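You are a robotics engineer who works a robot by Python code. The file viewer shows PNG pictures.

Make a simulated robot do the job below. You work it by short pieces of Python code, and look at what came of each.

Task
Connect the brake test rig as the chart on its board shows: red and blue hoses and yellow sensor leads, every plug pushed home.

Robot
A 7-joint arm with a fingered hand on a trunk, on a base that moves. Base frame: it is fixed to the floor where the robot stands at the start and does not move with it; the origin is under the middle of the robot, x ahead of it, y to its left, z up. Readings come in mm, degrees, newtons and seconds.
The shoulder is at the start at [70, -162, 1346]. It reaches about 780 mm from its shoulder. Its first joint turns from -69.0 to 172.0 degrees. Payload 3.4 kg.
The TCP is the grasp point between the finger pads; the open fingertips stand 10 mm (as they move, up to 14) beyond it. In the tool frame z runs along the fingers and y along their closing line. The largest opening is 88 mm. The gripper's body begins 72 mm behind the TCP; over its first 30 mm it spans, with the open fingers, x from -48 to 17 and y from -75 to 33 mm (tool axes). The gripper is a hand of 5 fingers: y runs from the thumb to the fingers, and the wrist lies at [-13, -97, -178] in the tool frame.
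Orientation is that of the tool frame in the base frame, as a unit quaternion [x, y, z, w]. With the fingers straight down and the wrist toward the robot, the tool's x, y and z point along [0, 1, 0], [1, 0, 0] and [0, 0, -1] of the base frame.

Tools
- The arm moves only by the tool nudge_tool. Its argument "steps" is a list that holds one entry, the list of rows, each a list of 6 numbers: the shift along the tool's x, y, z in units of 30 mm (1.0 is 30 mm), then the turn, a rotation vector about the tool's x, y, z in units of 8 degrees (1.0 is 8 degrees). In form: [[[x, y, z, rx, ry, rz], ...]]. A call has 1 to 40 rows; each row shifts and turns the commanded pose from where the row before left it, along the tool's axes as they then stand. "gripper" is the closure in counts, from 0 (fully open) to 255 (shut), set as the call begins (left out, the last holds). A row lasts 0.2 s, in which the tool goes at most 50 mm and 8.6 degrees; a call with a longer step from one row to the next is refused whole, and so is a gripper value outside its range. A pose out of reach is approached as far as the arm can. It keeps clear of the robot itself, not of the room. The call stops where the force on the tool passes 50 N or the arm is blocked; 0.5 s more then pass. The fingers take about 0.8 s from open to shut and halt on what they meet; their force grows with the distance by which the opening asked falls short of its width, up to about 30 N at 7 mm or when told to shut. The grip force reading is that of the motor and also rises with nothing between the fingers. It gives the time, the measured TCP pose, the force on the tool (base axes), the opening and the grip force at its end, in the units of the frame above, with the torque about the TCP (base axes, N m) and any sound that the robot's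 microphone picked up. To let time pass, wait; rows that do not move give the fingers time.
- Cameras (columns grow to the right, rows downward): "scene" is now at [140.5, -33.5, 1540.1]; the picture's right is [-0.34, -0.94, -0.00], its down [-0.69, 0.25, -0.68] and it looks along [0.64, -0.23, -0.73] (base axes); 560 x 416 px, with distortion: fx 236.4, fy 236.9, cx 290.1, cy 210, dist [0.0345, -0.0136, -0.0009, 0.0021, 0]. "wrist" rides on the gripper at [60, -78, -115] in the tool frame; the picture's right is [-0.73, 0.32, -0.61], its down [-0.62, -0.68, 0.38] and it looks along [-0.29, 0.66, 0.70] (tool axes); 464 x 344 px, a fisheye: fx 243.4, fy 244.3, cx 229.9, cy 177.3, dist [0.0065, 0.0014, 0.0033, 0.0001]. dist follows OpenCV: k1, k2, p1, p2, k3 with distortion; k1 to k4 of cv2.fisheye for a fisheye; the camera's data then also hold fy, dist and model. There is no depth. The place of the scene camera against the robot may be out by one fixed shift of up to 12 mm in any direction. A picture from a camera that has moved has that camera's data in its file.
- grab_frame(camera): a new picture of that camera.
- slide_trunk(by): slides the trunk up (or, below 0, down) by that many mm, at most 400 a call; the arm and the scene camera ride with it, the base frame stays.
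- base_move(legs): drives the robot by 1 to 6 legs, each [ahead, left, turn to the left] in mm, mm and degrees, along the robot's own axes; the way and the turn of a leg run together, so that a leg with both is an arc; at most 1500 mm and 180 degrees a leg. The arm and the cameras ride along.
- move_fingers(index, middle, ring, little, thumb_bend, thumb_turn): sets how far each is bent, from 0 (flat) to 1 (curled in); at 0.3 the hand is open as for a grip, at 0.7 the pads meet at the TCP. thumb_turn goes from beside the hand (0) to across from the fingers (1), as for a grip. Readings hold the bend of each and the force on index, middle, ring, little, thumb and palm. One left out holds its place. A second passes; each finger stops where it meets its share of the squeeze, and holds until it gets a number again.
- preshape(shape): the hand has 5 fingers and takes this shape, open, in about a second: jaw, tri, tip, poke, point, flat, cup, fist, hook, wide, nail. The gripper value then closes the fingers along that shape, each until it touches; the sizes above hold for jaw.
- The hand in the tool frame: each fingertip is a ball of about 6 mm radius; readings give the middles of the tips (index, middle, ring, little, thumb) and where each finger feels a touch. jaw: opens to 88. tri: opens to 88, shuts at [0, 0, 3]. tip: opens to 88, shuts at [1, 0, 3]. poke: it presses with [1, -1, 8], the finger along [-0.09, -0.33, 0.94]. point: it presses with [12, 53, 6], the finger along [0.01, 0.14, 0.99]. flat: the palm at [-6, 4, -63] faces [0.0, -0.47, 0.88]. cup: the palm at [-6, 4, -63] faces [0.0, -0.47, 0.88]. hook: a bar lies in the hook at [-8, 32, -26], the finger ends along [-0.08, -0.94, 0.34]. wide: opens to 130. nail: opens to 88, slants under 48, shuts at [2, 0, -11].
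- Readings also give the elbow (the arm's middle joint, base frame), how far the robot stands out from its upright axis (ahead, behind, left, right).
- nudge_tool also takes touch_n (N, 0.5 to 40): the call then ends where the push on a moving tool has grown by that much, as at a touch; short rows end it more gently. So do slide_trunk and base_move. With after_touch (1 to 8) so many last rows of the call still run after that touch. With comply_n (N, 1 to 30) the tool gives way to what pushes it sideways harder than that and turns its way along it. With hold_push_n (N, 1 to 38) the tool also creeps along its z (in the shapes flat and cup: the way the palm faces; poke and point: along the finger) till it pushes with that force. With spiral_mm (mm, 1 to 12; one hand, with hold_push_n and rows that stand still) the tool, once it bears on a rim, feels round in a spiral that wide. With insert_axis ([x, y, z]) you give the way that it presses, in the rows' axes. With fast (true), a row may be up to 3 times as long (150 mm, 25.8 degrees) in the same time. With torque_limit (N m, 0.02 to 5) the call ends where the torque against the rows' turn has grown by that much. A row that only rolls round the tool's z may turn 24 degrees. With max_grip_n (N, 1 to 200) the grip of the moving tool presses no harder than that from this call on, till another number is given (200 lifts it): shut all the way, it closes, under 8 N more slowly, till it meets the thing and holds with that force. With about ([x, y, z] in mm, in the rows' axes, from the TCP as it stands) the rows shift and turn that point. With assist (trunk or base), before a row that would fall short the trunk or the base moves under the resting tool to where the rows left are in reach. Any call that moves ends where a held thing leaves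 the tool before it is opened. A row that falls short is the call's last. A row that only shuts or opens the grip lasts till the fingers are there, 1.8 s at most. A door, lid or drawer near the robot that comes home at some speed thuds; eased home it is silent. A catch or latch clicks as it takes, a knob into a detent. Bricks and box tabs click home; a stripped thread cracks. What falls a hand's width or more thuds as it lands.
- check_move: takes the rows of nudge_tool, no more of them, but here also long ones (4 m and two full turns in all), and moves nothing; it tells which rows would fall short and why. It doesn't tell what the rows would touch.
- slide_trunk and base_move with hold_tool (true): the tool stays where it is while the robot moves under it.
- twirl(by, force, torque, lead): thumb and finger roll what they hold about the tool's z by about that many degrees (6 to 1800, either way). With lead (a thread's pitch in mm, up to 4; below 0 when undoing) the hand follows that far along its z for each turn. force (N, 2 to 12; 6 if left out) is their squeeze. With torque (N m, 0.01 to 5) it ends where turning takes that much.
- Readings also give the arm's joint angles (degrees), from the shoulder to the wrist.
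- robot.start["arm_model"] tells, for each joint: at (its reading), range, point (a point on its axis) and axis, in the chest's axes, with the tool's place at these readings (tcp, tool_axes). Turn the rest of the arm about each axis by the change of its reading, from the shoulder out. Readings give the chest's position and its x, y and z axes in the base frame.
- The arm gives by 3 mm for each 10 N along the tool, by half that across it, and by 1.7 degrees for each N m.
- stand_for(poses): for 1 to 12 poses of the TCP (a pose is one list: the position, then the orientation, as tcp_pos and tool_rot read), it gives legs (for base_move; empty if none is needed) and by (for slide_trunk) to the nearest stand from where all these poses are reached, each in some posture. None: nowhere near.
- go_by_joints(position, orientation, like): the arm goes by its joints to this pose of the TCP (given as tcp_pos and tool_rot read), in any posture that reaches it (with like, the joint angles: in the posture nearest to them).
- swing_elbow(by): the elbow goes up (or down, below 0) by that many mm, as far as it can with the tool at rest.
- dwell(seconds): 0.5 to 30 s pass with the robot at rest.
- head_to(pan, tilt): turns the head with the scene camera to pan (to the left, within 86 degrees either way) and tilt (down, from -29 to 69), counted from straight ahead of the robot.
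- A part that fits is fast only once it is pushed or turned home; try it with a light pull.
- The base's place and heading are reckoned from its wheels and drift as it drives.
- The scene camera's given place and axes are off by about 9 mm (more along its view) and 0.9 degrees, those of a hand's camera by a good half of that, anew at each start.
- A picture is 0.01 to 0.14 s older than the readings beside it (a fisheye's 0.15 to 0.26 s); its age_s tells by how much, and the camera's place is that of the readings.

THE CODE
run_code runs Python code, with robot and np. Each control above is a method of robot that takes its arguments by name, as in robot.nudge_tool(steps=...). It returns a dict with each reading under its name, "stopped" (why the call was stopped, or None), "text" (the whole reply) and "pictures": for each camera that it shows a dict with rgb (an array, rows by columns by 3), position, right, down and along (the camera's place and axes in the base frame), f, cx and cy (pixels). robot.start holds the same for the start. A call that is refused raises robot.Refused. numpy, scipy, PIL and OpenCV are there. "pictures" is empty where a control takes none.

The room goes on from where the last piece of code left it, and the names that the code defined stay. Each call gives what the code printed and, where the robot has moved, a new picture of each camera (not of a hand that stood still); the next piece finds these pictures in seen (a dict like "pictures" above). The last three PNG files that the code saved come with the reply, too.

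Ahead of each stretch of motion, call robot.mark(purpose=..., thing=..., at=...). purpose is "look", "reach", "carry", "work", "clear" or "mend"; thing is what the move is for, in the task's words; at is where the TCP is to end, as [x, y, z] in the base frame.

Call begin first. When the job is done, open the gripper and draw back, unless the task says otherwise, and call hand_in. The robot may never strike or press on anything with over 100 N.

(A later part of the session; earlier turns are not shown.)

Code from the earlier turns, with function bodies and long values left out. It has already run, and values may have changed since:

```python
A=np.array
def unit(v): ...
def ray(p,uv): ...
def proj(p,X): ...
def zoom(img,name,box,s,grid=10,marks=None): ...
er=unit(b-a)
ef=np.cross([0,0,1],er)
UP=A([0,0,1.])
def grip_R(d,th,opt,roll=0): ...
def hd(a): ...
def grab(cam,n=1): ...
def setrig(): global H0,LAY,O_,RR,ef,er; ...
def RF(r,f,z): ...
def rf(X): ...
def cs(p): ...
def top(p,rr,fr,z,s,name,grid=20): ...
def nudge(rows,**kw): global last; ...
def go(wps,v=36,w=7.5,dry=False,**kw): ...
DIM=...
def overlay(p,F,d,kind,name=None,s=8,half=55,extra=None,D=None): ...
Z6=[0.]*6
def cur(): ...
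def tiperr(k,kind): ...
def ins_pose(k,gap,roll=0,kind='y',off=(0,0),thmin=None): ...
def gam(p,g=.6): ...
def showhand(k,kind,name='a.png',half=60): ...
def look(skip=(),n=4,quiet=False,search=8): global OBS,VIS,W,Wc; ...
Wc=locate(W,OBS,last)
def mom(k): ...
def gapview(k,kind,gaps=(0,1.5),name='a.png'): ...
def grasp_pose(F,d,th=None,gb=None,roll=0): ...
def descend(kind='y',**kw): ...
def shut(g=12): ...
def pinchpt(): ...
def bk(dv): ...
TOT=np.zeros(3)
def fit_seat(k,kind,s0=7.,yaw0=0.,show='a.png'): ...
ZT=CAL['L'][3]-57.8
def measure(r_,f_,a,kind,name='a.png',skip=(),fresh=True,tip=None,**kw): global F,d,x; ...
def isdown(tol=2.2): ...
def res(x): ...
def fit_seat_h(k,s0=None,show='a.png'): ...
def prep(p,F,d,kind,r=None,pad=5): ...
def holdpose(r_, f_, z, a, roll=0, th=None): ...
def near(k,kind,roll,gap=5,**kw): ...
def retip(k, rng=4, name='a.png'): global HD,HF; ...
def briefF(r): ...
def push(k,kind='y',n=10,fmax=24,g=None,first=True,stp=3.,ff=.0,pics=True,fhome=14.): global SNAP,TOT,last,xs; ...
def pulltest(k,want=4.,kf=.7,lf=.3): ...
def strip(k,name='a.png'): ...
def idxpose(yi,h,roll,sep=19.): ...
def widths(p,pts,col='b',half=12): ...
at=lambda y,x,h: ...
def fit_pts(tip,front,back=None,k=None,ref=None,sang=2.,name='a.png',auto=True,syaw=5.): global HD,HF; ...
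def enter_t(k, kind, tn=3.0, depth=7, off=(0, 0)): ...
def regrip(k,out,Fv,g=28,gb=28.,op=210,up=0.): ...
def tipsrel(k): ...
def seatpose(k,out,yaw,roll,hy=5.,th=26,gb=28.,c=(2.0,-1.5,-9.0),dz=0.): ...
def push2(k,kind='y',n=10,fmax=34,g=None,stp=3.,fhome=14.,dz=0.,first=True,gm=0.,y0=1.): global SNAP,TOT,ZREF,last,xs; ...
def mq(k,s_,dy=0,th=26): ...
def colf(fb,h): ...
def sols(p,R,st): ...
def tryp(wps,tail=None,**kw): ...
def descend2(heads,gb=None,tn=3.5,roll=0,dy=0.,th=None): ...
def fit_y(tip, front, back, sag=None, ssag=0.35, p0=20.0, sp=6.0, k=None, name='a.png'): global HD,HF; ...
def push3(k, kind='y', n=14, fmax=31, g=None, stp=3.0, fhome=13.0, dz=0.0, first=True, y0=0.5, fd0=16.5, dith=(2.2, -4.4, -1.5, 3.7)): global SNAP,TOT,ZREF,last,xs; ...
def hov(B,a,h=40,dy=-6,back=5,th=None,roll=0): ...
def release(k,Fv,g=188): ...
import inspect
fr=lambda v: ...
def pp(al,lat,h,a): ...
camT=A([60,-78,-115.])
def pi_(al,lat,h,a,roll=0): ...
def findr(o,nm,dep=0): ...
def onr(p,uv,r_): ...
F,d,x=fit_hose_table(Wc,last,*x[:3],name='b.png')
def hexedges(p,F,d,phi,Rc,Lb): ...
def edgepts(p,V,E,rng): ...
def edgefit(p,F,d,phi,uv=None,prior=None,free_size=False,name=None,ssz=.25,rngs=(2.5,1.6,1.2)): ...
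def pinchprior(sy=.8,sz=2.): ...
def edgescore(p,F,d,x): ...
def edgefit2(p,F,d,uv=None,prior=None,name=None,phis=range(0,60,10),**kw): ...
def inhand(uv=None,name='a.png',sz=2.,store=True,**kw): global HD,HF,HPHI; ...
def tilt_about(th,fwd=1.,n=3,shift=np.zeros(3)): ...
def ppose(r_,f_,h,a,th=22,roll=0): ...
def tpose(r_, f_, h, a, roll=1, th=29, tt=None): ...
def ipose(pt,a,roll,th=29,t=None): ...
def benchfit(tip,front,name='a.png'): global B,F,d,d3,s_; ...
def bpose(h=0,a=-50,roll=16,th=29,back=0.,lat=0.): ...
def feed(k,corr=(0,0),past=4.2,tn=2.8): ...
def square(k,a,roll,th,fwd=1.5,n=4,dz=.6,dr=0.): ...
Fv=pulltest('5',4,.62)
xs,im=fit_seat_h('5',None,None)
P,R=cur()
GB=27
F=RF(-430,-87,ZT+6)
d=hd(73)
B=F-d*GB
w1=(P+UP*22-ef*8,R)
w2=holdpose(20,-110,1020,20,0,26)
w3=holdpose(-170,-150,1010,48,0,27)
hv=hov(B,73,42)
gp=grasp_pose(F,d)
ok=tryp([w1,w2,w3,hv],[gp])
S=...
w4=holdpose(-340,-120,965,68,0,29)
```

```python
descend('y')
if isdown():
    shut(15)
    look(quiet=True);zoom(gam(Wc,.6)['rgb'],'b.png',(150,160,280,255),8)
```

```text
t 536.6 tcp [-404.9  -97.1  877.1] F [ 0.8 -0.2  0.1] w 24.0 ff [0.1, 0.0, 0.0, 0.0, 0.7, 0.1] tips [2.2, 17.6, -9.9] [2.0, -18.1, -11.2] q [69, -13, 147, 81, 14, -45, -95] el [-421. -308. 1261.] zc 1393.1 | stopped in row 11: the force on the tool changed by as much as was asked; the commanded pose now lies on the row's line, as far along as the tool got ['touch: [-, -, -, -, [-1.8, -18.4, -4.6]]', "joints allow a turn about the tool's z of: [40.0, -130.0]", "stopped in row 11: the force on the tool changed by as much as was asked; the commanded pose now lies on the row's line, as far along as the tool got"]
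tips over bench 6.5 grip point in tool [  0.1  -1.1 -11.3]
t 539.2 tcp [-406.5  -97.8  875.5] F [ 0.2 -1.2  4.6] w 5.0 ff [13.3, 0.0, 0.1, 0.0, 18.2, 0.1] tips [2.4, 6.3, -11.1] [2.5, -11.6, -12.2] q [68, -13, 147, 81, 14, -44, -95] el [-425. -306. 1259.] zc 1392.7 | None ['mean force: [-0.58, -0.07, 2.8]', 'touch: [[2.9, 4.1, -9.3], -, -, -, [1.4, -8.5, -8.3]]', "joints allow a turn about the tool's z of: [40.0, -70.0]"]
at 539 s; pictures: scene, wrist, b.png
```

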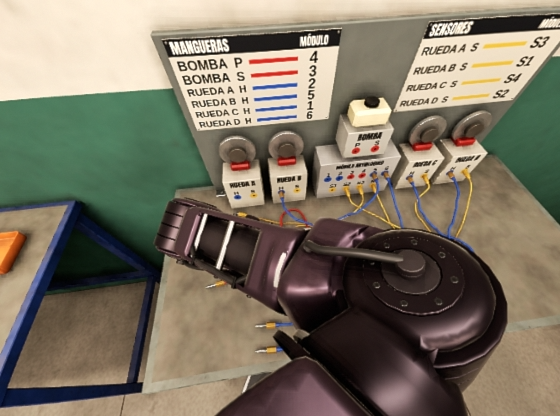

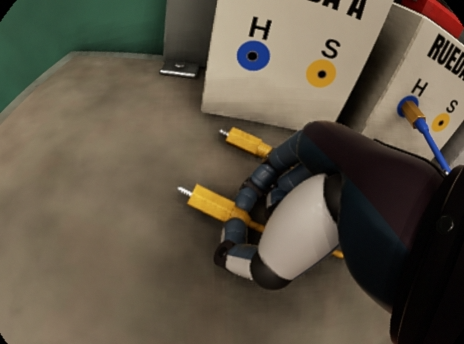

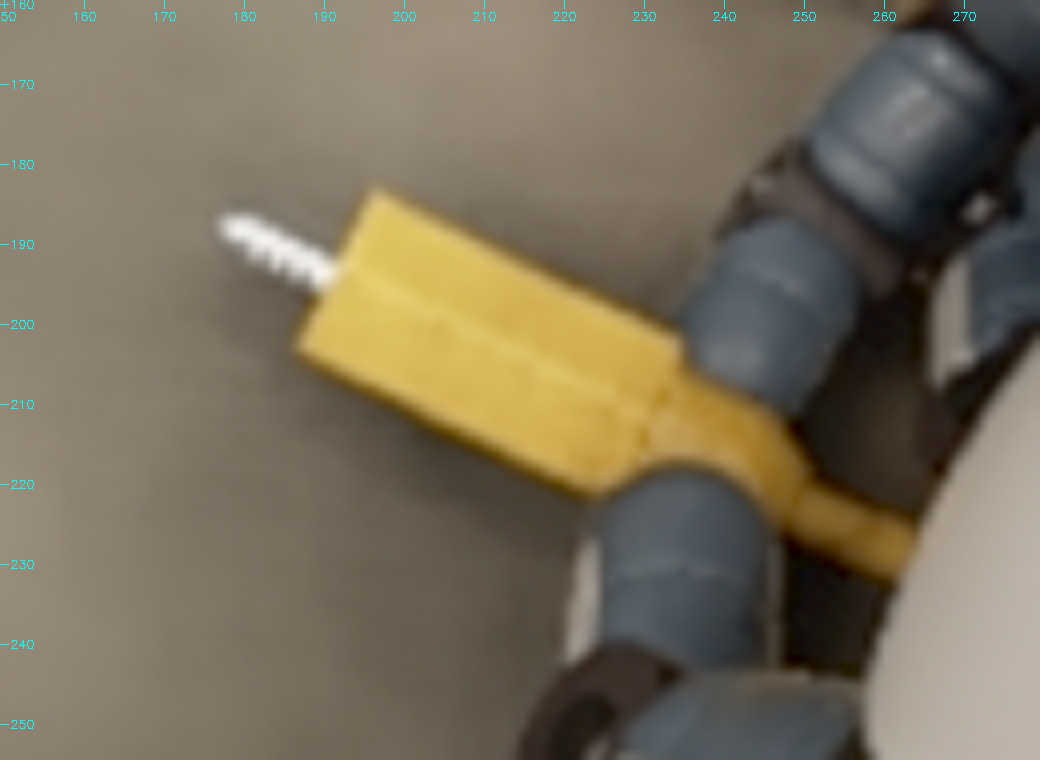

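```python
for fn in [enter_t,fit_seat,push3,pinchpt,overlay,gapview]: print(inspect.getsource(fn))
HD=unit(A([np.cos(np.radians(16)),0,np.sin(np.radians(16))]));HF=A([2.5,-2.6,-11])+HD*27
fit_y(A([180.3,188]),A([191.3,193.3]),A([229.8,211.5]),0.,k='S1')
```

```text
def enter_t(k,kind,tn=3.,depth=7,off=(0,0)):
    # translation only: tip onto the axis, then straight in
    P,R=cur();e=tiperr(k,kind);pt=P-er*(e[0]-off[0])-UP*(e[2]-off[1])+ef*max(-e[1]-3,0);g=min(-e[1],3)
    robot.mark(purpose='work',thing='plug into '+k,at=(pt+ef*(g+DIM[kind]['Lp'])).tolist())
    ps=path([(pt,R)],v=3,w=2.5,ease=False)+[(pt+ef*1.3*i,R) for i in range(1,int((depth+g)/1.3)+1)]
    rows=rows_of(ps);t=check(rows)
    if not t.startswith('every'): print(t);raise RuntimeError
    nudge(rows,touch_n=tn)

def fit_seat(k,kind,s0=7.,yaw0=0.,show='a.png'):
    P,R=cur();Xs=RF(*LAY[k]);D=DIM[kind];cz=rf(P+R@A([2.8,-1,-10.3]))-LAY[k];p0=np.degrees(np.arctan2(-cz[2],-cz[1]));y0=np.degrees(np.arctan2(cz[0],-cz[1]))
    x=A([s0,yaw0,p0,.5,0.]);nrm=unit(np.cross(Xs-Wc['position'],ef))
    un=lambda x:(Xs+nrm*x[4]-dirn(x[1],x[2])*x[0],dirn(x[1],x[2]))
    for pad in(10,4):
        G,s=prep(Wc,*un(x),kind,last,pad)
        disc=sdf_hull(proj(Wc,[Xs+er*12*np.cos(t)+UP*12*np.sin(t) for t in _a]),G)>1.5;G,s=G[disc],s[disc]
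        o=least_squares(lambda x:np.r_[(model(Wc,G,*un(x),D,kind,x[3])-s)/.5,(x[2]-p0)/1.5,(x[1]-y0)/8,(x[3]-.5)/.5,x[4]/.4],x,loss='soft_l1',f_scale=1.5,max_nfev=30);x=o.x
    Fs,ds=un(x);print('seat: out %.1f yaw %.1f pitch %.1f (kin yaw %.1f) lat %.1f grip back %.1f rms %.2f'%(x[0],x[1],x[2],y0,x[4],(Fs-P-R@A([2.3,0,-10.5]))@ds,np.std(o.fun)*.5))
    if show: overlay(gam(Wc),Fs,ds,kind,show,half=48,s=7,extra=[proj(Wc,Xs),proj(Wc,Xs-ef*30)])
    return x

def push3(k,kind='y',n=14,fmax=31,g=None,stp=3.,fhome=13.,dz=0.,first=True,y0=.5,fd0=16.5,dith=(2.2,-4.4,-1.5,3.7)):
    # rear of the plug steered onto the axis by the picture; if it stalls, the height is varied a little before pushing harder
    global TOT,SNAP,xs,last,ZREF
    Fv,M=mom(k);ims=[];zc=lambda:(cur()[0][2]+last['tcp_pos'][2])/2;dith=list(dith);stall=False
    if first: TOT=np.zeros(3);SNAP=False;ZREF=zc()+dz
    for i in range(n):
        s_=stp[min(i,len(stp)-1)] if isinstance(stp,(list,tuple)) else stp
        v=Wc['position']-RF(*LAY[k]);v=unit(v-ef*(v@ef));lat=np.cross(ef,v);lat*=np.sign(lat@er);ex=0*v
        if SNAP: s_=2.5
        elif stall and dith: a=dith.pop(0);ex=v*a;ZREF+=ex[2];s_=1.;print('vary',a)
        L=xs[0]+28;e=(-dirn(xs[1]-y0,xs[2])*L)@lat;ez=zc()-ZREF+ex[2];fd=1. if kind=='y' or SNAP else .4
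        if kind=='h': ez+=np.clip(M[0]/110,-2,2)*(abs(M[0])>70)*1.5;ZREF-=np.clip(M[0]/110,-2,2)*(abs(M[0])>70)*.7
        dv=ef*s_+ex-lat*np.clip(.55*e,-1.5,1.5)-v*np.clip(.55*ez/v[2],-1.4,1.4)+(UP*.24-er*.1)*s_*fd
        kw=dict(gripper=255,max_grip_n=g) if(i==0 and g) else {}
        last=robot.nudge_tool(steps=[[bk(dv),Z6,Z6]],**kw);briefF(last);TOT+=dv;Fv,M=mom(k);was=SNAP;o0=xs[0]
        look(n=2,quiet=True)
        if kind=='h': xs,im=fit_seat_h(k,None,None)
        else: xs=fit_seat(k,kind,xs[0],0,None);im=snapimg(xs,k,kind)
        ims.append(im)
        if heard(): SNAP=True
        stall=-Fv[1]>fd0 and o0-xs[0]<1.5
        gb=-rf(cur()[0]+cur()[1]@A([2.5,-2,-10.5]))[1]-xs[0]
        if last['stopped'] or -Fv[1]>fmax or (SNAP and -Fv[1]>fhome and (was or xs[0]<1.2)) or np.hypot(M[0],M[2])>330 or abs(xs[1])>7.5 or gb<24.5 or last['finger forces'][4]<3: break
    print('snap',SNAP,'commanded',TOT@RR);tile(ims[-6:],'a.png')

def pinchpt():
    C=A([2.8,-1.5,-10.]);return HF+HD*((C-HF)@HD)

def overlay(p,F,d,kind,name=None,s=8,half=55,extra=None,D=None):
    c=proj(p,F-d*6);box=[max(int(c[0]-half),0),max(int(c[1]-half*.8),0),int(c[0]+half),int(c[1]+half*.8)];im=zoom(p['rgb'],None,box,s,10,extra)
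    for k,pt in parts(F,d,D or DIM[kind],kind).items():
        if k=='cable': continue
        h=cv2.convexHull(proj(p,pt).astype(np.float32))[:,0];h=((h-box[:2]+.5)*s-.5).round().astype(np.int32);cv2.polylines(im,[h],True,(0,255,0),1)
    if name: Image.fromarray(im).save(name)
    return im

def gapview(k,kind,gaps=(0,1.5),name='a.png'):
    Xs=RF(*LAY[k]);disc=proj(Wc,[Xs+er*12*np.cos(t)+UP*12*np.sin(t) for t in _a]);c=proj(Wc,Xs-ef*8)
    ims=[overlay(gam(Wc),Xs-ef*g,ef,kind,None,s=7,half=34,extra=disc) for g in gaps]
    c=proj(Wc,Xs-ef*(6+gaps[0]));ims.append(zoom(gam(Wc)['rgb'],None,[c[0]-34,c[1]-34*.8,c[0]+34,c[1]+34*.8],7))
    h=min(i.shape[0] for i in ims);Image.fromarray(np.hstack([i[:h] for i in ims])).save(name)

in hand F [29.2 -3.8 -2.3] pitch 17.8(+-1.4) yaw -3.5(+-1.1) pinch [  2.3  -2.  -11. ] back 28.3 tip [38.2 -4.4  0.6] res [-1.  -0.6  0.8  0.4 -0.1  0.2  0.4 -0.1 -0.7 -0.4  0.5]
at 539 s; pictures: a.png
```

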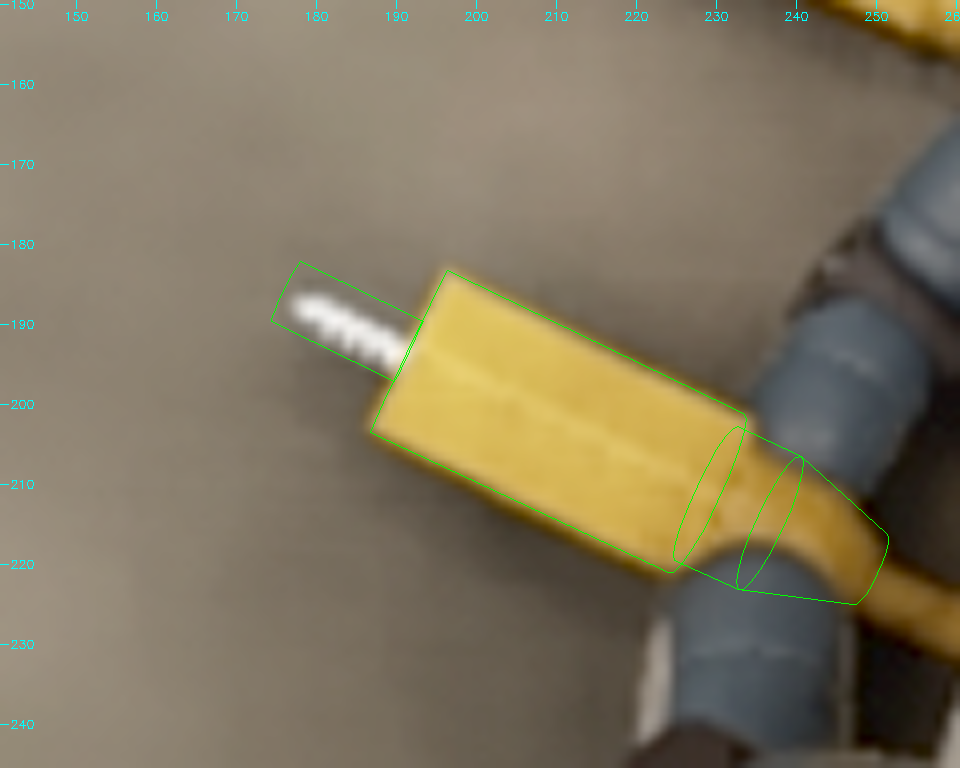

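```python
P,R=cur();REF=(HF.copy(),HD.copy())
w1=(P+UP*18,R);w2=holdpose(-350,-112,955,60,0,26);w3=holdpose(-220,-125,985,32,0,25);w4=holdpose(-80,-120,975,4,2,25)
pt,Rt=ins_pose('S1',15,4,'y',thmin=24)
ok=tryp([w1,w2,w3,w4,(pt-ef*12+UP*10,Rt),(pt,Rt)],[(pt+ef*26,Rt)],v=26,w=6.5);print(rf(pt+Rt@camT+ef*24.5))
robot.mark(purpose='carry',thing='yellow sensor plug to S1',at=pt.tolist())
if ok:
    go([w1,w2,w3,w4,(pt-ef*12+UP*10,Rt),(pt,Rt)],v=26,w=6.5)
    look(n=6);zoom(gam(Wc,.7)['rgb'],'b.png',(130,145,270,250),8,marks=[proj(Wc,RF(*LAY['S1']))])
```

```text
19 every row is in reach
[-142.6  -13.1 1037.8]
t 543.4 tcp [-71.9 -52.4 901.5] F [ 0.9 -0.8 -0.1] w 3.8 ff [12.7, 0.1, 0.0, 0.0, 13.2, 0.1] tips [2.4, 6.3, -11.1] [2.5, -11.6, -12.2] q [70, 15, 145, 76, 19, -3, -61] el [-303. -218. 1271.] zc 1393.8 | None ['touch: [[2.2, 2.6, -9.7], -, -, -, [2.9, -7.0, -8.5]]', "joints allow a turn about the tool's z of: [160.0, -280.0]"]
vis [-72.1 -53.1 901.6] cam [-141.9  -40.2 1031.7] {'2': [0.0, 0.0], '3': [0.0, -0.1], '4': [-0.1, 0.0]} []
at 543 s; pictures: scene, wrist, b.png
```

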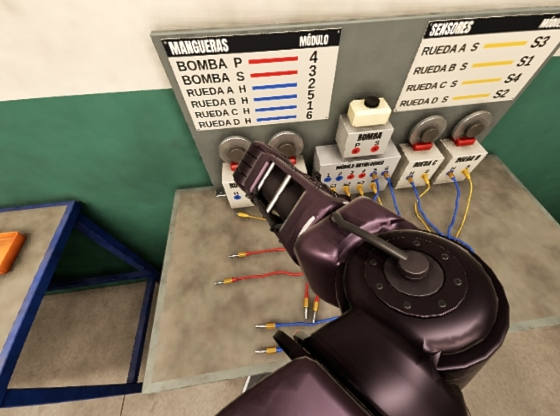

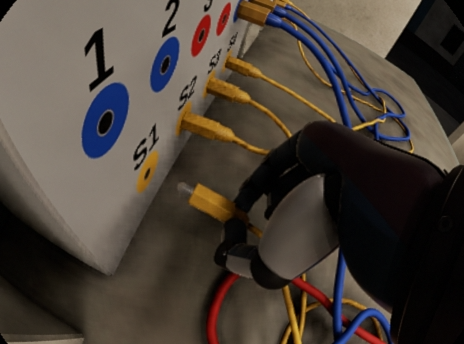

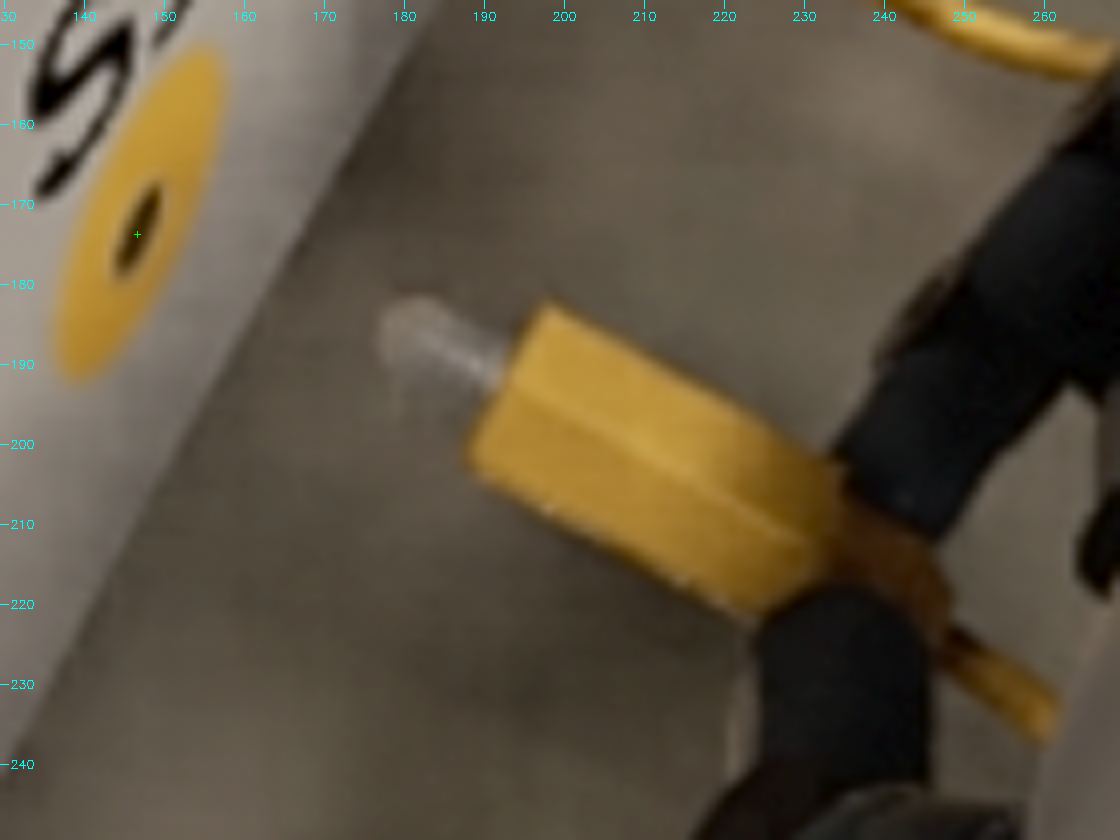

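```python
fit_y(A([181.2,185.8]),A([192.8,192.2]),A([229.8,212]),0.,k='S1');tiperr('S1','y')
def tip_pose(k,gap,a,roll,th,kind='y',off=(0,0)):
    Rg=grip_R(hd(a),th,'A',roll);return RF(*LAY[k])+er*off[0]+UP*off[1]-ef*gap-Rg@(HF+HD*DIM[kind]['Lp']),Rg
pt,Rt=tip_pose('S1',4.5,1.5,1,25);print(rf(pt+Rt@camT+ef*14),(Rt@HD)@RR)
robot.mark(purpose='carry',thing='yellow sensor plug to S1',at=pt.tolist())
go([(pt,Rt)],v=4.5,w=2.5)
look(n=6);tiperr('S1','y');showhand('S1','y')
```

```text
in hand F [29.2 -3.  -2.9] pitch 16.0(+-1.4) yaw -1.4(+-1.1) pinch [  2.2  -2.3 -10.7] back 28.1 tip [38.3 -3.3 -0.3] res [ 0.   0.1 -0.1 -0.1  0.2  0.1  0.   0.1 -0.3 -0.7  0.2]
tip-socket [2.78, -18.05, -1.56] yaw -2.6 pitch 7.4
[-146.9  -21.2 1033.2] [-0.   1.   0.2]
t 544.9 tcp [-72.  -35.6 901.2] F [-0.2 -0.6  0.3] w 3.8 ff [13.0, 0.1, 0.0, 0.0, 13.8, 0.1] tips [2.4, 6.3, -11.1] [2.5, -11.6, -12.2] q [67, 13, 141, 74, 20, -5, -60] el [-304. -225. 1258.] zc 1393.8 | None ['touch: [[2.8, 3.0, -10.3], -, -, -, [3.3, -7.1, -8.9]]', "joints allow a turn about the tool's z of: [180.0, -260.0]"]
vis [-72.6 -36.4 902. ] cam [-149.   -33.8 1028.9] {'1': [0.0, 0.0], '2': [0.0, -0.0], '3': [-0.1, -0.0], '4': [-0.0, 0.0]} []
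tip-socket [-1.42, -1.95, -0.13] yaw 2.6 pitch 9.3
at 545 s; pictures: scene, wrist, a.png
```

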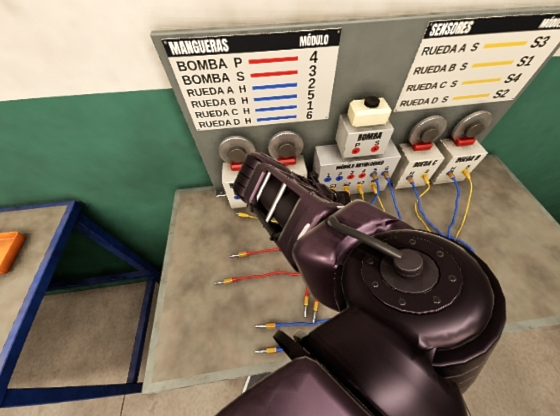

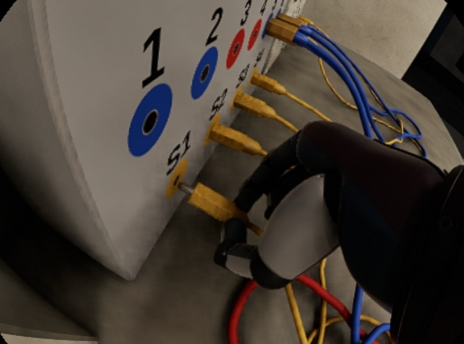

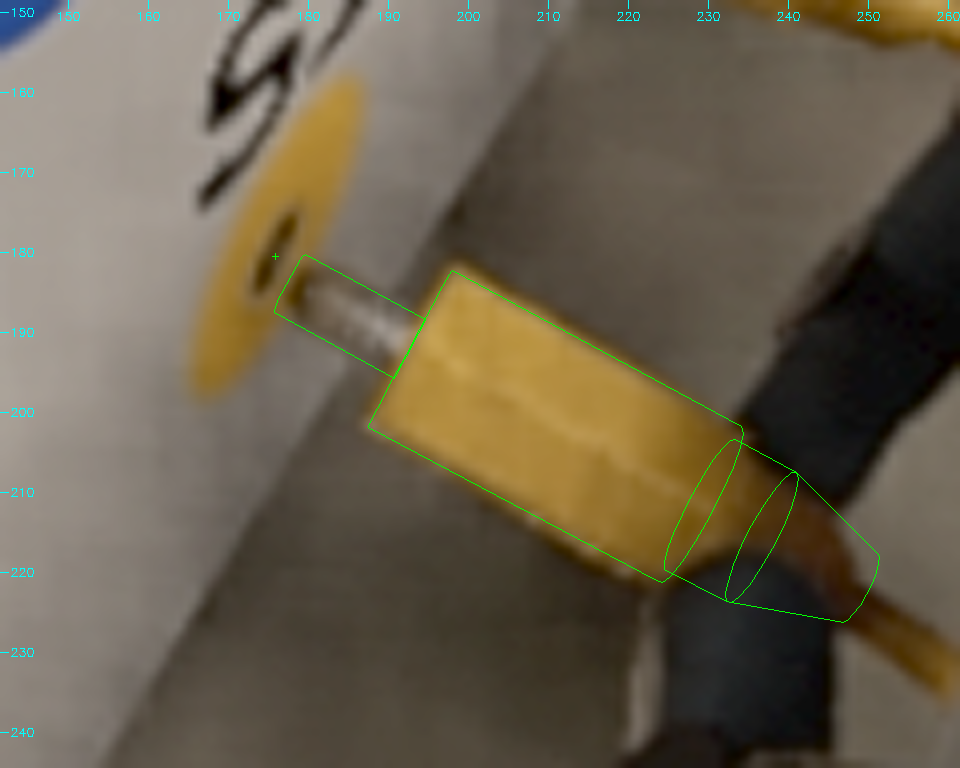

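```python
enter_t('S1','y',tn=3.2,depth=5)
look(n=4);xs=fit_seat('S1','y',6,2,'a.png');mom('S1');tipsrel('S1')
```

```text
tip-socket [-1.42, -1.95, -0.13] yaw 2.6 pitch 9.3
t 546.4 tcp [-68.9 -35.4 901.2] F [-0.9 -0.6 -0.1] w 3.8 ff [13.3, 0.0, 0.0, 0.1, 13.8, 0.0] tips [2.4, 6.3, -11.1] [2.3, -9.5, -11.8] q [67, 14, 141, 74, 20, -5, -60] el [-307. -224. 1257.] zc 1393.8 | stopped in row 5: the force on the tool changed by as much as was asked; the commanded pose now lies on the row's line, as far along as the tool got ['touch: [[4.2, 3.5, -9.3], -, -, -, [2.8, -6.7, -9.5]]', "joints allow a turn about the tool's z of: [180.0, -250.0]", "stopped in row 5: the force on the tool changed by as much as was asked; the commanded pose now lies on the row's line, as far along as the tool got"]
vis [-70.  -34.2 901.3] cam [-146.3  -32.  1028.4] {'1': [0.0, 0.0], '2': [0.1, -0.0], '3': [-0.0, -0.1], '4': [-0.1, 0.1]} []
seat: out 10.1 yaw -0.7 pitch 10.6 (kin yaw 6.6) lat 1.8 grip back 27.3 rms 0.13
F [-0.9 -0.6 -0.1] M about hole [-17.9  45.  -35.4]
index [ 11.5 -36.7  -6.5] thumb [ -4.3 -37.4  -5.6] mid [  3.6 -37.   -6.1]
at 546 s; pictures: scene, wrist, a.png
```

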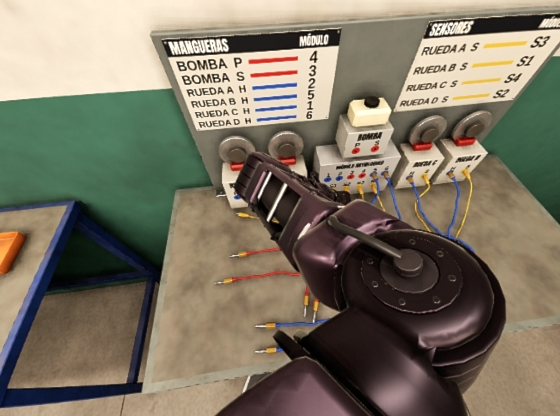

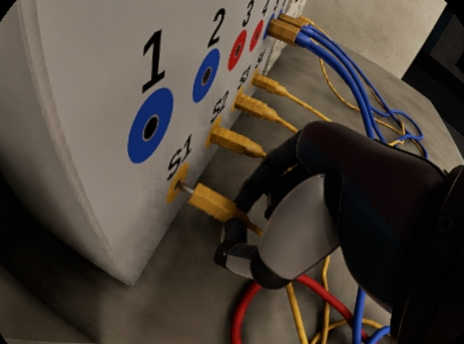

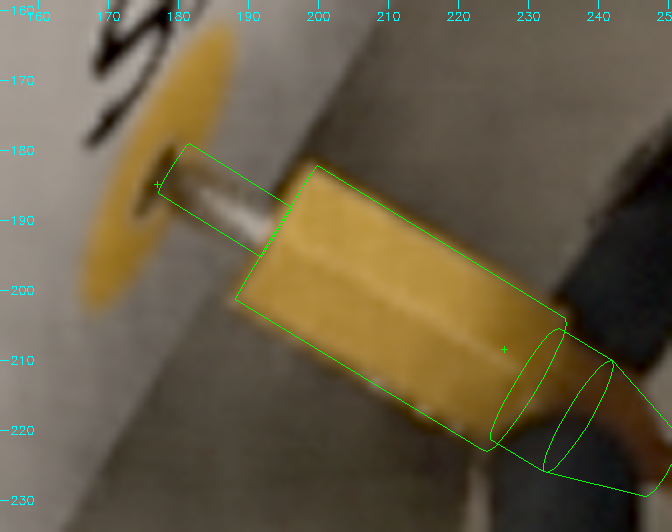

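```python
look(n=8,quiet=True);tiperr('S1','y')
def onf(p,uv,f_):
    o=rf(p['position']);v=ray(p,A(uv,float))@RR;return o+v*(f_-o[1])/v[1]
for uv in[(181.3,185),(181.8,185.2)]:
    print([ (onf(Wc,uv,-h)-LAY['S1']).round(1) for h in(2.2,1.7,2.7)])
zoom(gam(Wc,.6)['rgb'],'a.png',(160,162,210,206),18,marks=[proj(Wc,RF(*LAY['S1']))])
```

```text
tip-socket [1.32, 0.14, -0.69] yaw 2.6 pitch 9.5
[array([ 1. , -2.2,  0.4]), array([ 2.2, -1.7, -1.4]), array([-0.2, -2.7,  2.2])]
[array([ 1.7, -2.2, -0.7]), array([ 3. , -1.7, -2.6]), array([ 0.5, -2.7,  1.1])]
at 546 s; pictures: a.png
```

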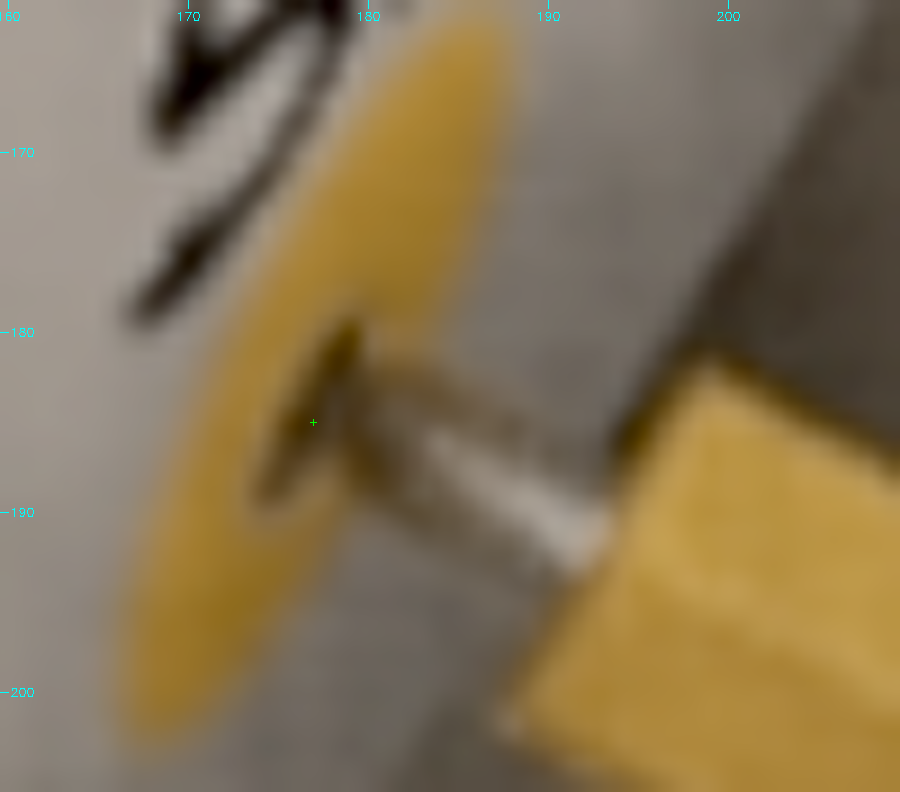

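```python
nudge([bk(-er*1.0+UP*.3),bk(-er*.5+ef*.6)]+[bk(ef*1.2)]*4,touch_n=3.5)
look(n=4);xs=fit_seat('S1','y',6,2,'a.png');mom('S1');tipsrel('S1')
```

```text
t 548.4 tcp [-71.4 -32.5 902. ] F [-0.3 -3.1  0.7] w 3.6 ff [12.8, 0.1, 0.1, 0.0, 13.8, 0.1] tips [3.8, 6.1, -10.2] [2.3, -9.5, -11.8] q [67, 14, 141, 73, 20, -4, -60] el [-307. -224. 1257.] zc 1393.8 | stopped in row 6: the force on the tool changed by as much as was asked; the commanded pose now lies on the row's line, as far along as the tool got ['touch: [[4.0, 3.1, -8.9], -, -, -, [3.1, -7.5, -10.3]]', "joints allow a turn about the tool's z of: [190.0, -230.0]", "stopped in row 6: the force on the tool changed by as much as was asked; the commanded pose now lies on the row's line, as far along as the tool got"]
vis [-71.6 -31.8 901.7] cam [-147.9  -29.4 1028.7] {'2': [0.1, 0.1], '3': [-0.0, -0.1], '4': [-0.1, 0.0]} []
seat: out 8.4 yaw -2.9 pitch 10.6 (kin yaw 4.4) lat 1.0 grip back 26.3 rms 0.11
F [-0.3 -3.1  0.7] M about hole [-64.4  28.3 -19. ]
index [  9.6 -32.6  -6.4] thumb [ -5.9 -35.   -5.3] mid [  1.9 -33.8  -5.8]
at 548 s; pictures: scene, wrist, a.png
```

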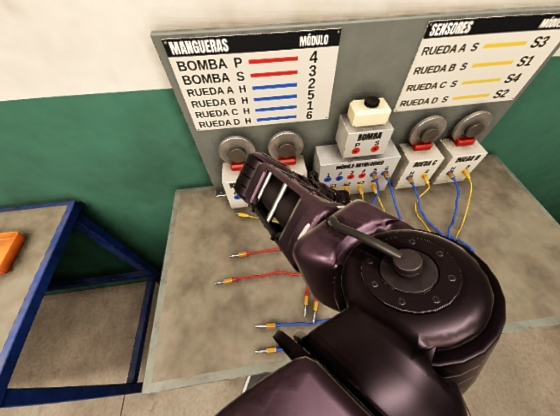

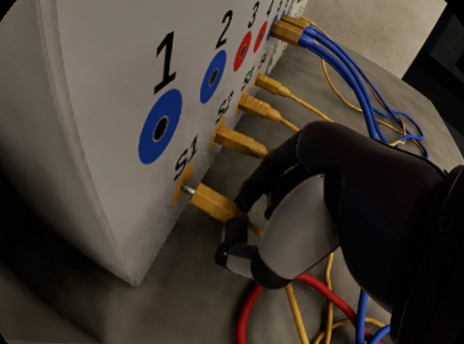

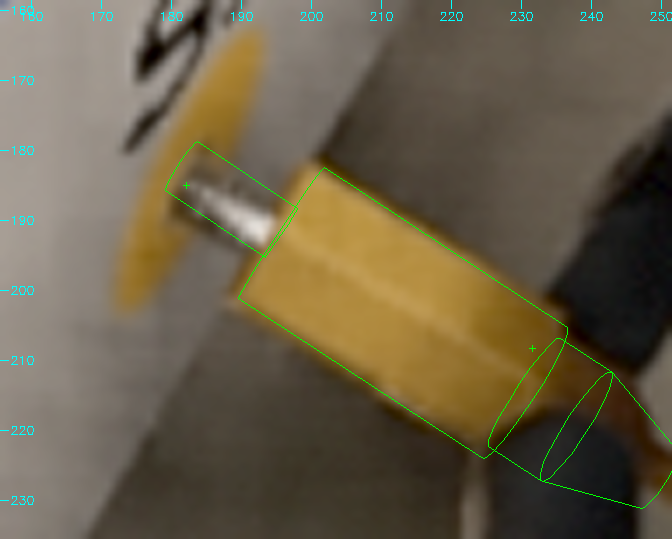

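```python
look(n=8,quiet=True)
zoom(gam(Wc,.65)['rgb'],'b.png',(165,162,250,232),12,marks=[proj(Wc,RF(*LAY['S1']))])
```

```text
at 548 s; pictures: b.png
```

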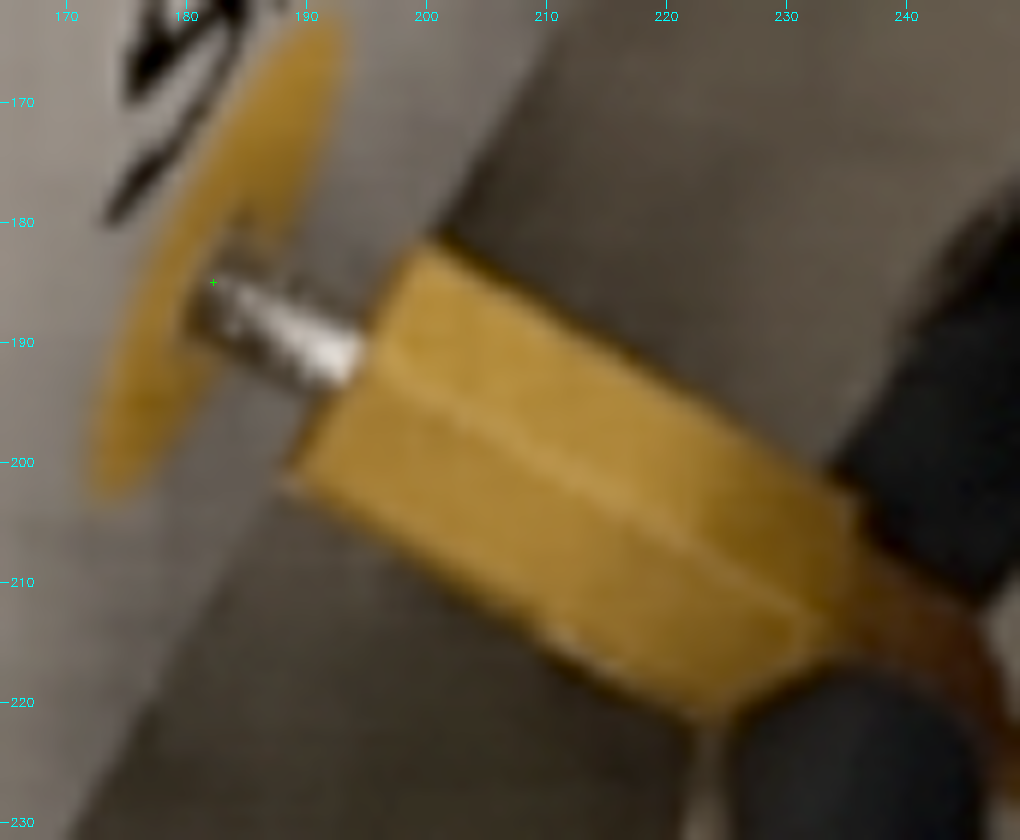

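```python
def align2(k,fwd=2.2,n=4,dz=.3,dr=0.):
    m=tipsrel(k);dv=-er*(m[0]-dr)-UP*(m[2]-dz)+ef*fwd
    nudge([bk(dv/n)]*n+[Z6])
align2('S1',2.4,dz=.3,dr=.3)
look(n=4);xs=fit_seat('S1','y',7,0,'a.png');mom('S1');tipsrel('S1')
```

```text
index [  9.7 -32.5  -6.4] thumb [ -5.9 -34.9  -5.3] mid [  1.9 -33.7  -5.9]
t 549.7 tcp [-71.8 -32.6 905.9] F [ 0.3 -7.  -2.2] w 2.8 ff [21.2, 0.0, 0.0, 0.0, 14.7, 0.0] tips [3.7, 6.4, -9.9] [2.3, -9.5, -11.8] q [68, 14, 141, 74, 19, -4, -60] el [-307. -220. 1261.] zc 1392.1 | None ['touch: [[5.2, 2.3, -7.2], -, -, -, [3.9, -5.7, -8.3]]', "joints allow a turn about the tool's z of: [180.0, -250.0]"]
vis [-71.7 -32.2 906.4] cam [-147.9  -29.3 1033.5] {'1': [0.0, -0.0], '2': [0.0, 0.1], '3': [-0.0, -0.1], '4': [-0.0, 0.0]} []
seat: out 7.0 yaw -1.8 pitch 2.3 (kin yaw 4.1) lat 0.7 grip back 27.5 rms 0.10
F [ 0.3 -7.  -2.2] M about hole [ -2.4  51.7 -43. ]
index [  9.8 -32.9  -2. ] thumb [ -6.  -35.3  -0.5] mid [  1.9 -34.1  -1.2]
at 550 s; pictures: scene, wrist, a.png
```

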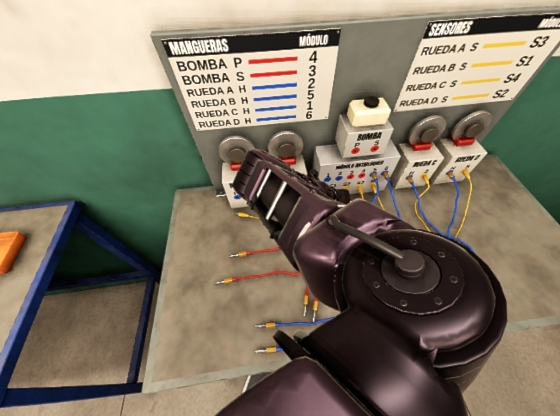

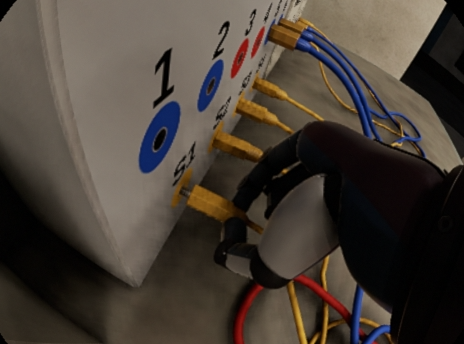

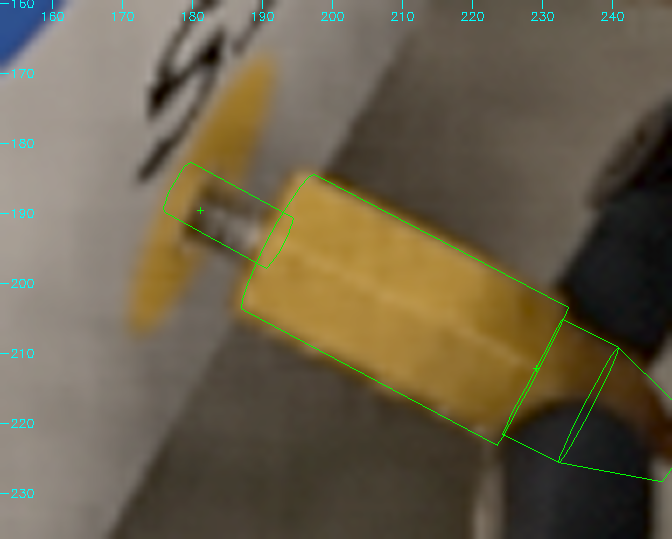

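```python
nudge([bk(UP*1.4-er*.6+ef*.3),bk(UP*1.2-er*.4+ef*.4),Z6])
look(n=3,quiet=True);xs=fit_seat('S1','y',7,0,None);mom('S1');tipsrel('S1')
push3('S1','y',n=6,g=18,dz=0,fmax=24)
```

```text
t 550.5 tcp [-72.4 -32.1 909.6] F [-0.3 -8.2 -2.2] w 2.9 ff [22.8, 0.0, 0.0, 0.1, 18.5, 0.0] tips [2.8, 6.8, -9.9] [2.3, -9.5, -11.8] q [69, 14, 141, 74, 19, -4, -60] el [-308. -221. 1264.] zc 1392.1 | None ['touch: [[4.0, 3.3, -7.7], -, -, -, [3.7, -6.3, -9.1]]', "joints allow a turn about the tool's z of: [180.0, -250.0]"]
seat: out 5.6 yaw -2.9 pitch -2.9 (kin yaw 2.4) lat 0.6 grip back 28.3 rms 0.10
F [-0.3 -8.2 -2.2] M about hole [-44.7  -7.1  -7.4]
index [  9.2 -33.2   0.6] thumb [ -7.1 -34.7   2.4] mid [  1.  -34.    1.5]
F [-0.3 -8.2 -2.2] M about hole [-44.7  -7.1  -7.4]
t 551.1 tcp [-73.1 -31.  910.5] w 2.9 ff 28.0 20.4   | F [  0.4 -11.7  -2.7] M about hole [ 16.5 -19.2  11.9]
seat: out 4.7 yaw -3.4 pitch -4.5 (kin yaw 1.2) lat 0.6 grip back 27.8 rms 0.10
t 551.9 tcp [-72.8 -28.4 911.5] w 2.9 ff 29.2 20.5  snap | F [-0.1 -9.7 -3.5] M about hole [ 19.1   4.8 -14.6]
seat: out 1.2 yaw -2.6 pitch -6.0 (kin yaw 3.0) lat 0.9 grip back 28.0 rms 0.12
t 552.7 tcp [-71.5 -26.3 911. ] w 2.8 ff 30.6 21.2   | F [ -0.9 -14.4  -3.9] M about hole [ 47.5  11.1 -84. ]
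seat: out 1.2 yaw -1.8 pitch -4.8 (kin yaw 3.2) lat 0.6 grip back 27.5 rms 0.13
snap True commanded [0.7 8.5 0.7]
at 553 s; pictures: scene, wrist, a.png
```

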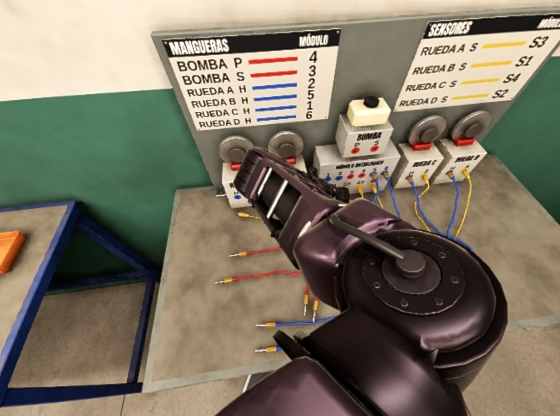

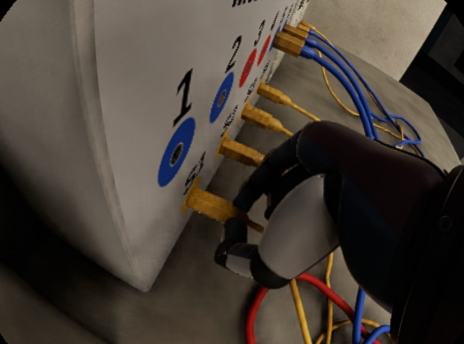

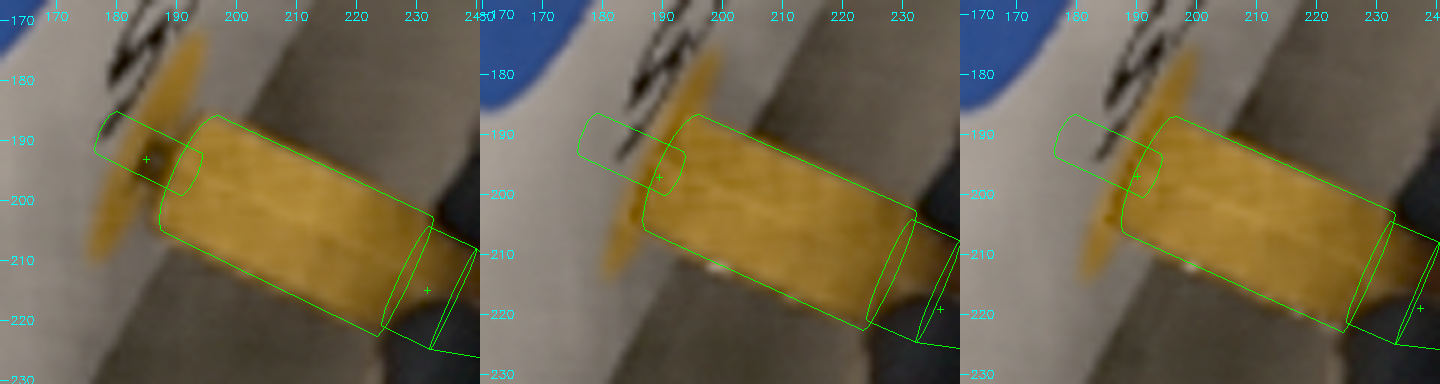

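```python
TOT=TOT+UP*5
Fv=pulltest('S1',4,.6)
look(quiet=True);xs=fit_seat('S1','y',1,0,'a.png')
if xs[0]<1.8 and Fv[1]>1.5: release('S1',Fv,200)
S=grab('scene',4);top(gam(cs(S),.85),(-580,-60),(-480,20),ZT+5,2.2,'b.png',40)
```

```text
F [ -0.9 -14.4  -3.9] M about hole [ 43.2   7.  -68. ]
t 554.4 tcp [-72.9 -30.7 910.8] F [ 0.7  3.2 -0.1] w 4.1 ff [13.5, 0.1, 0.1, 0.0, 13.1, 0.0] tips [2.8, 6.8, -9.9] [3.8, -10.7, -10.7] q [69, 14, 141, 74, 19, -4, -60] el [-312. -222. 1266.] zc 1391.8 | None ['mean force: [1.76, -1.35, 0.11]', 'touch: [[4.3, 3.7, -7.0], -, -, -, [4.9, -7.3, -9.5]]', "joints allow a turn about the tool's z of: [180.0, -260.0]"]
F [0.6 2.7 0. ] M about hole [-40.2  13.6  25.2]
seat: out -0.6 yaw -4.8 pitch -2.3 (kin yaw 0.8) lat 0.5 grip back 31.4 rms 0.11
t 555.4 tcp [-72.6 -29.2 908.6] F [ 0.5  0.5 -0.1] w 21.6 ff [0.0, 0.1, 0.0, 0.0, 0.0, 0.0] tips [2.2, 17.3, -10.8] [2.6, -18.1, -11.1] q [68, 14, 141, 74, 19, -4, -60] el [-307. -220. 1265.] zc 1393.1 | None ["joints allow a turn about the tool's z of: [180.0, -250.0]"]
at 555 s; pictures: scene, wrist, a.png, b.png
```

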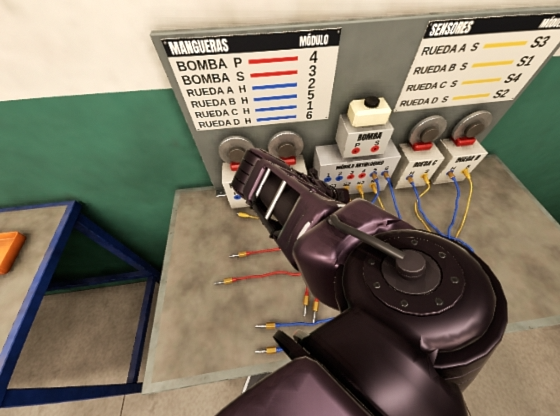

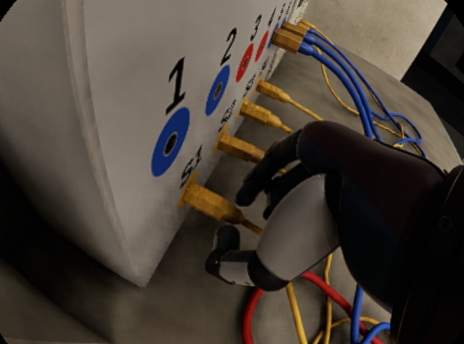

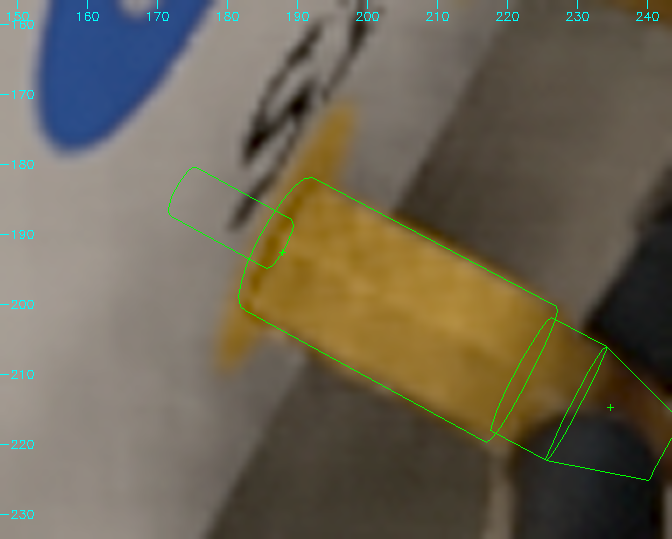

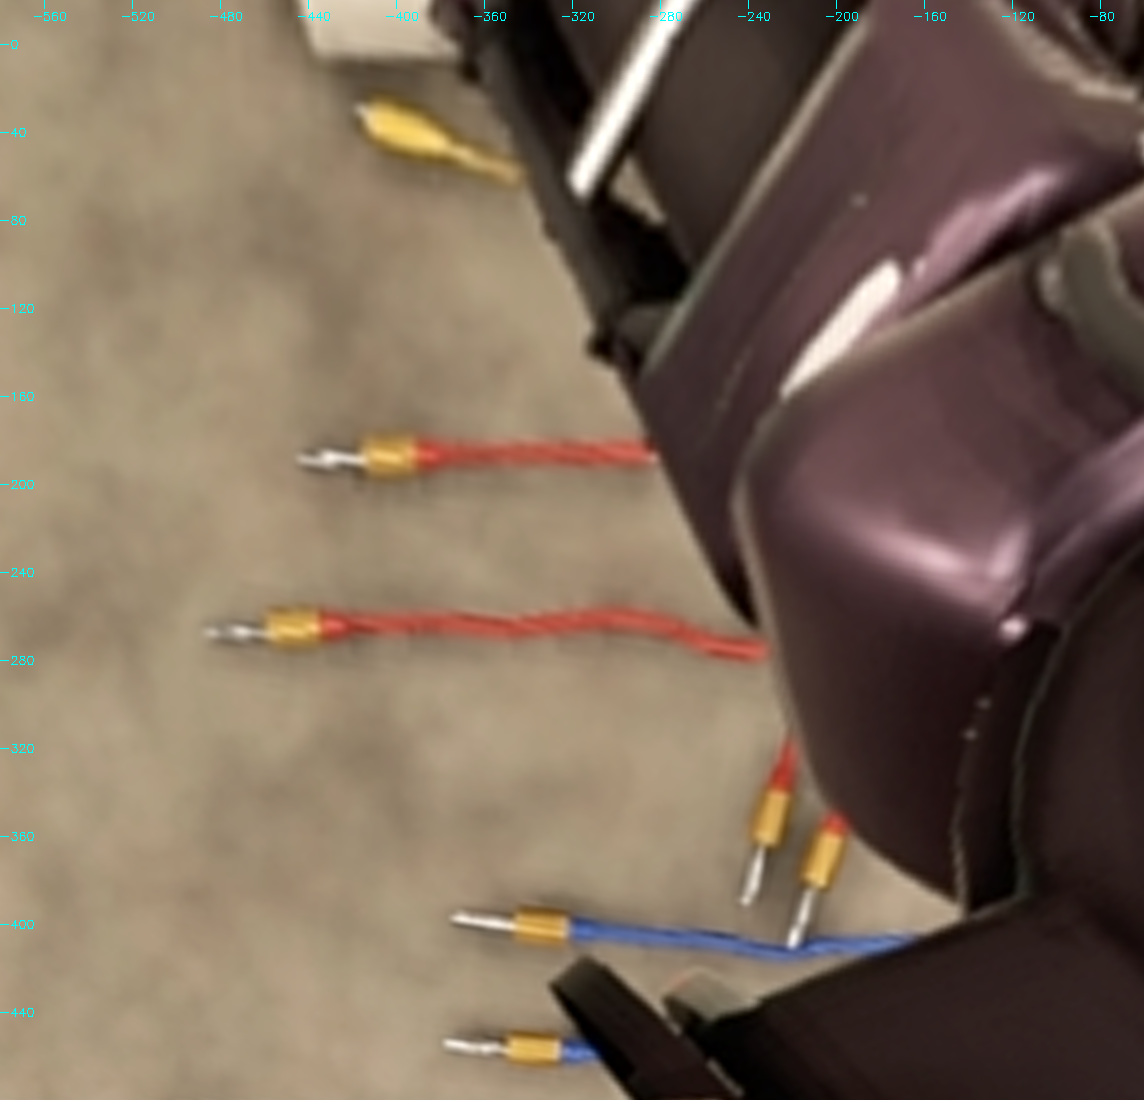

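```python
P,R=cur();TH=28;GB=27
F=RF(-413,-31,ZT+6);d=hd(70);B=F-d*GB
w1=(P+UP*24-ef*10,R);w2=holdpose(-120,-95,985,15,0,26);w3=holdpose(-280,-105,995,45,-3,27)
hv=holdpose(-384,-52,ZT+44,57,-7,28);gp=holdpose(*rf(B),58,-7,28)
ok=tryp([w1,w2,w3,hv],[gp])
robot.mark(purpose='reach',thing='yellow sensor plug (for B S)',at=gp[0].tolist())
if ok:
    go([w1,w2,w3,hv],v=36,gripper=196)
    measure(-413,-31,70,'y');print(rf(F))
```

```text
13 every row is in reach
t 558.5 tcp [-387.3  -50.   912.9] F [-0.1  0.4  0. ] w 20.3 ff [0.1, 0.0, 0.0, 0.0, 0.1, 0.0] tips [2.4, 15.8, -11.1] [1.9, -16.5, -10.2] q [74, -14, 147, 80, 38, -33, -108] el [-435. -306. 1285.] zc 1394.3 | None ["joints allow a turn about the tool's z of: [270.0, -90.0]"]
vis [-388.2  -50.1  915. ] cam [-437.8 -129.2 1030.1] {'AH': [0.1, 0.1], '1': [0.0, -0.0], '2': [-0.0, -0.0], '3': [-0.1, -0.0]} []
plug [-412.09, -33.6, 69.27, 886.8, -0.0, 1.75] rms 0.103
grip point in tool [-11.2   3.1  26.7] [ 87.4 -21.4  43.6]
[-412.1  -33.6  886.8]
at 559 s; pictures: scene, wrist, a.png
```

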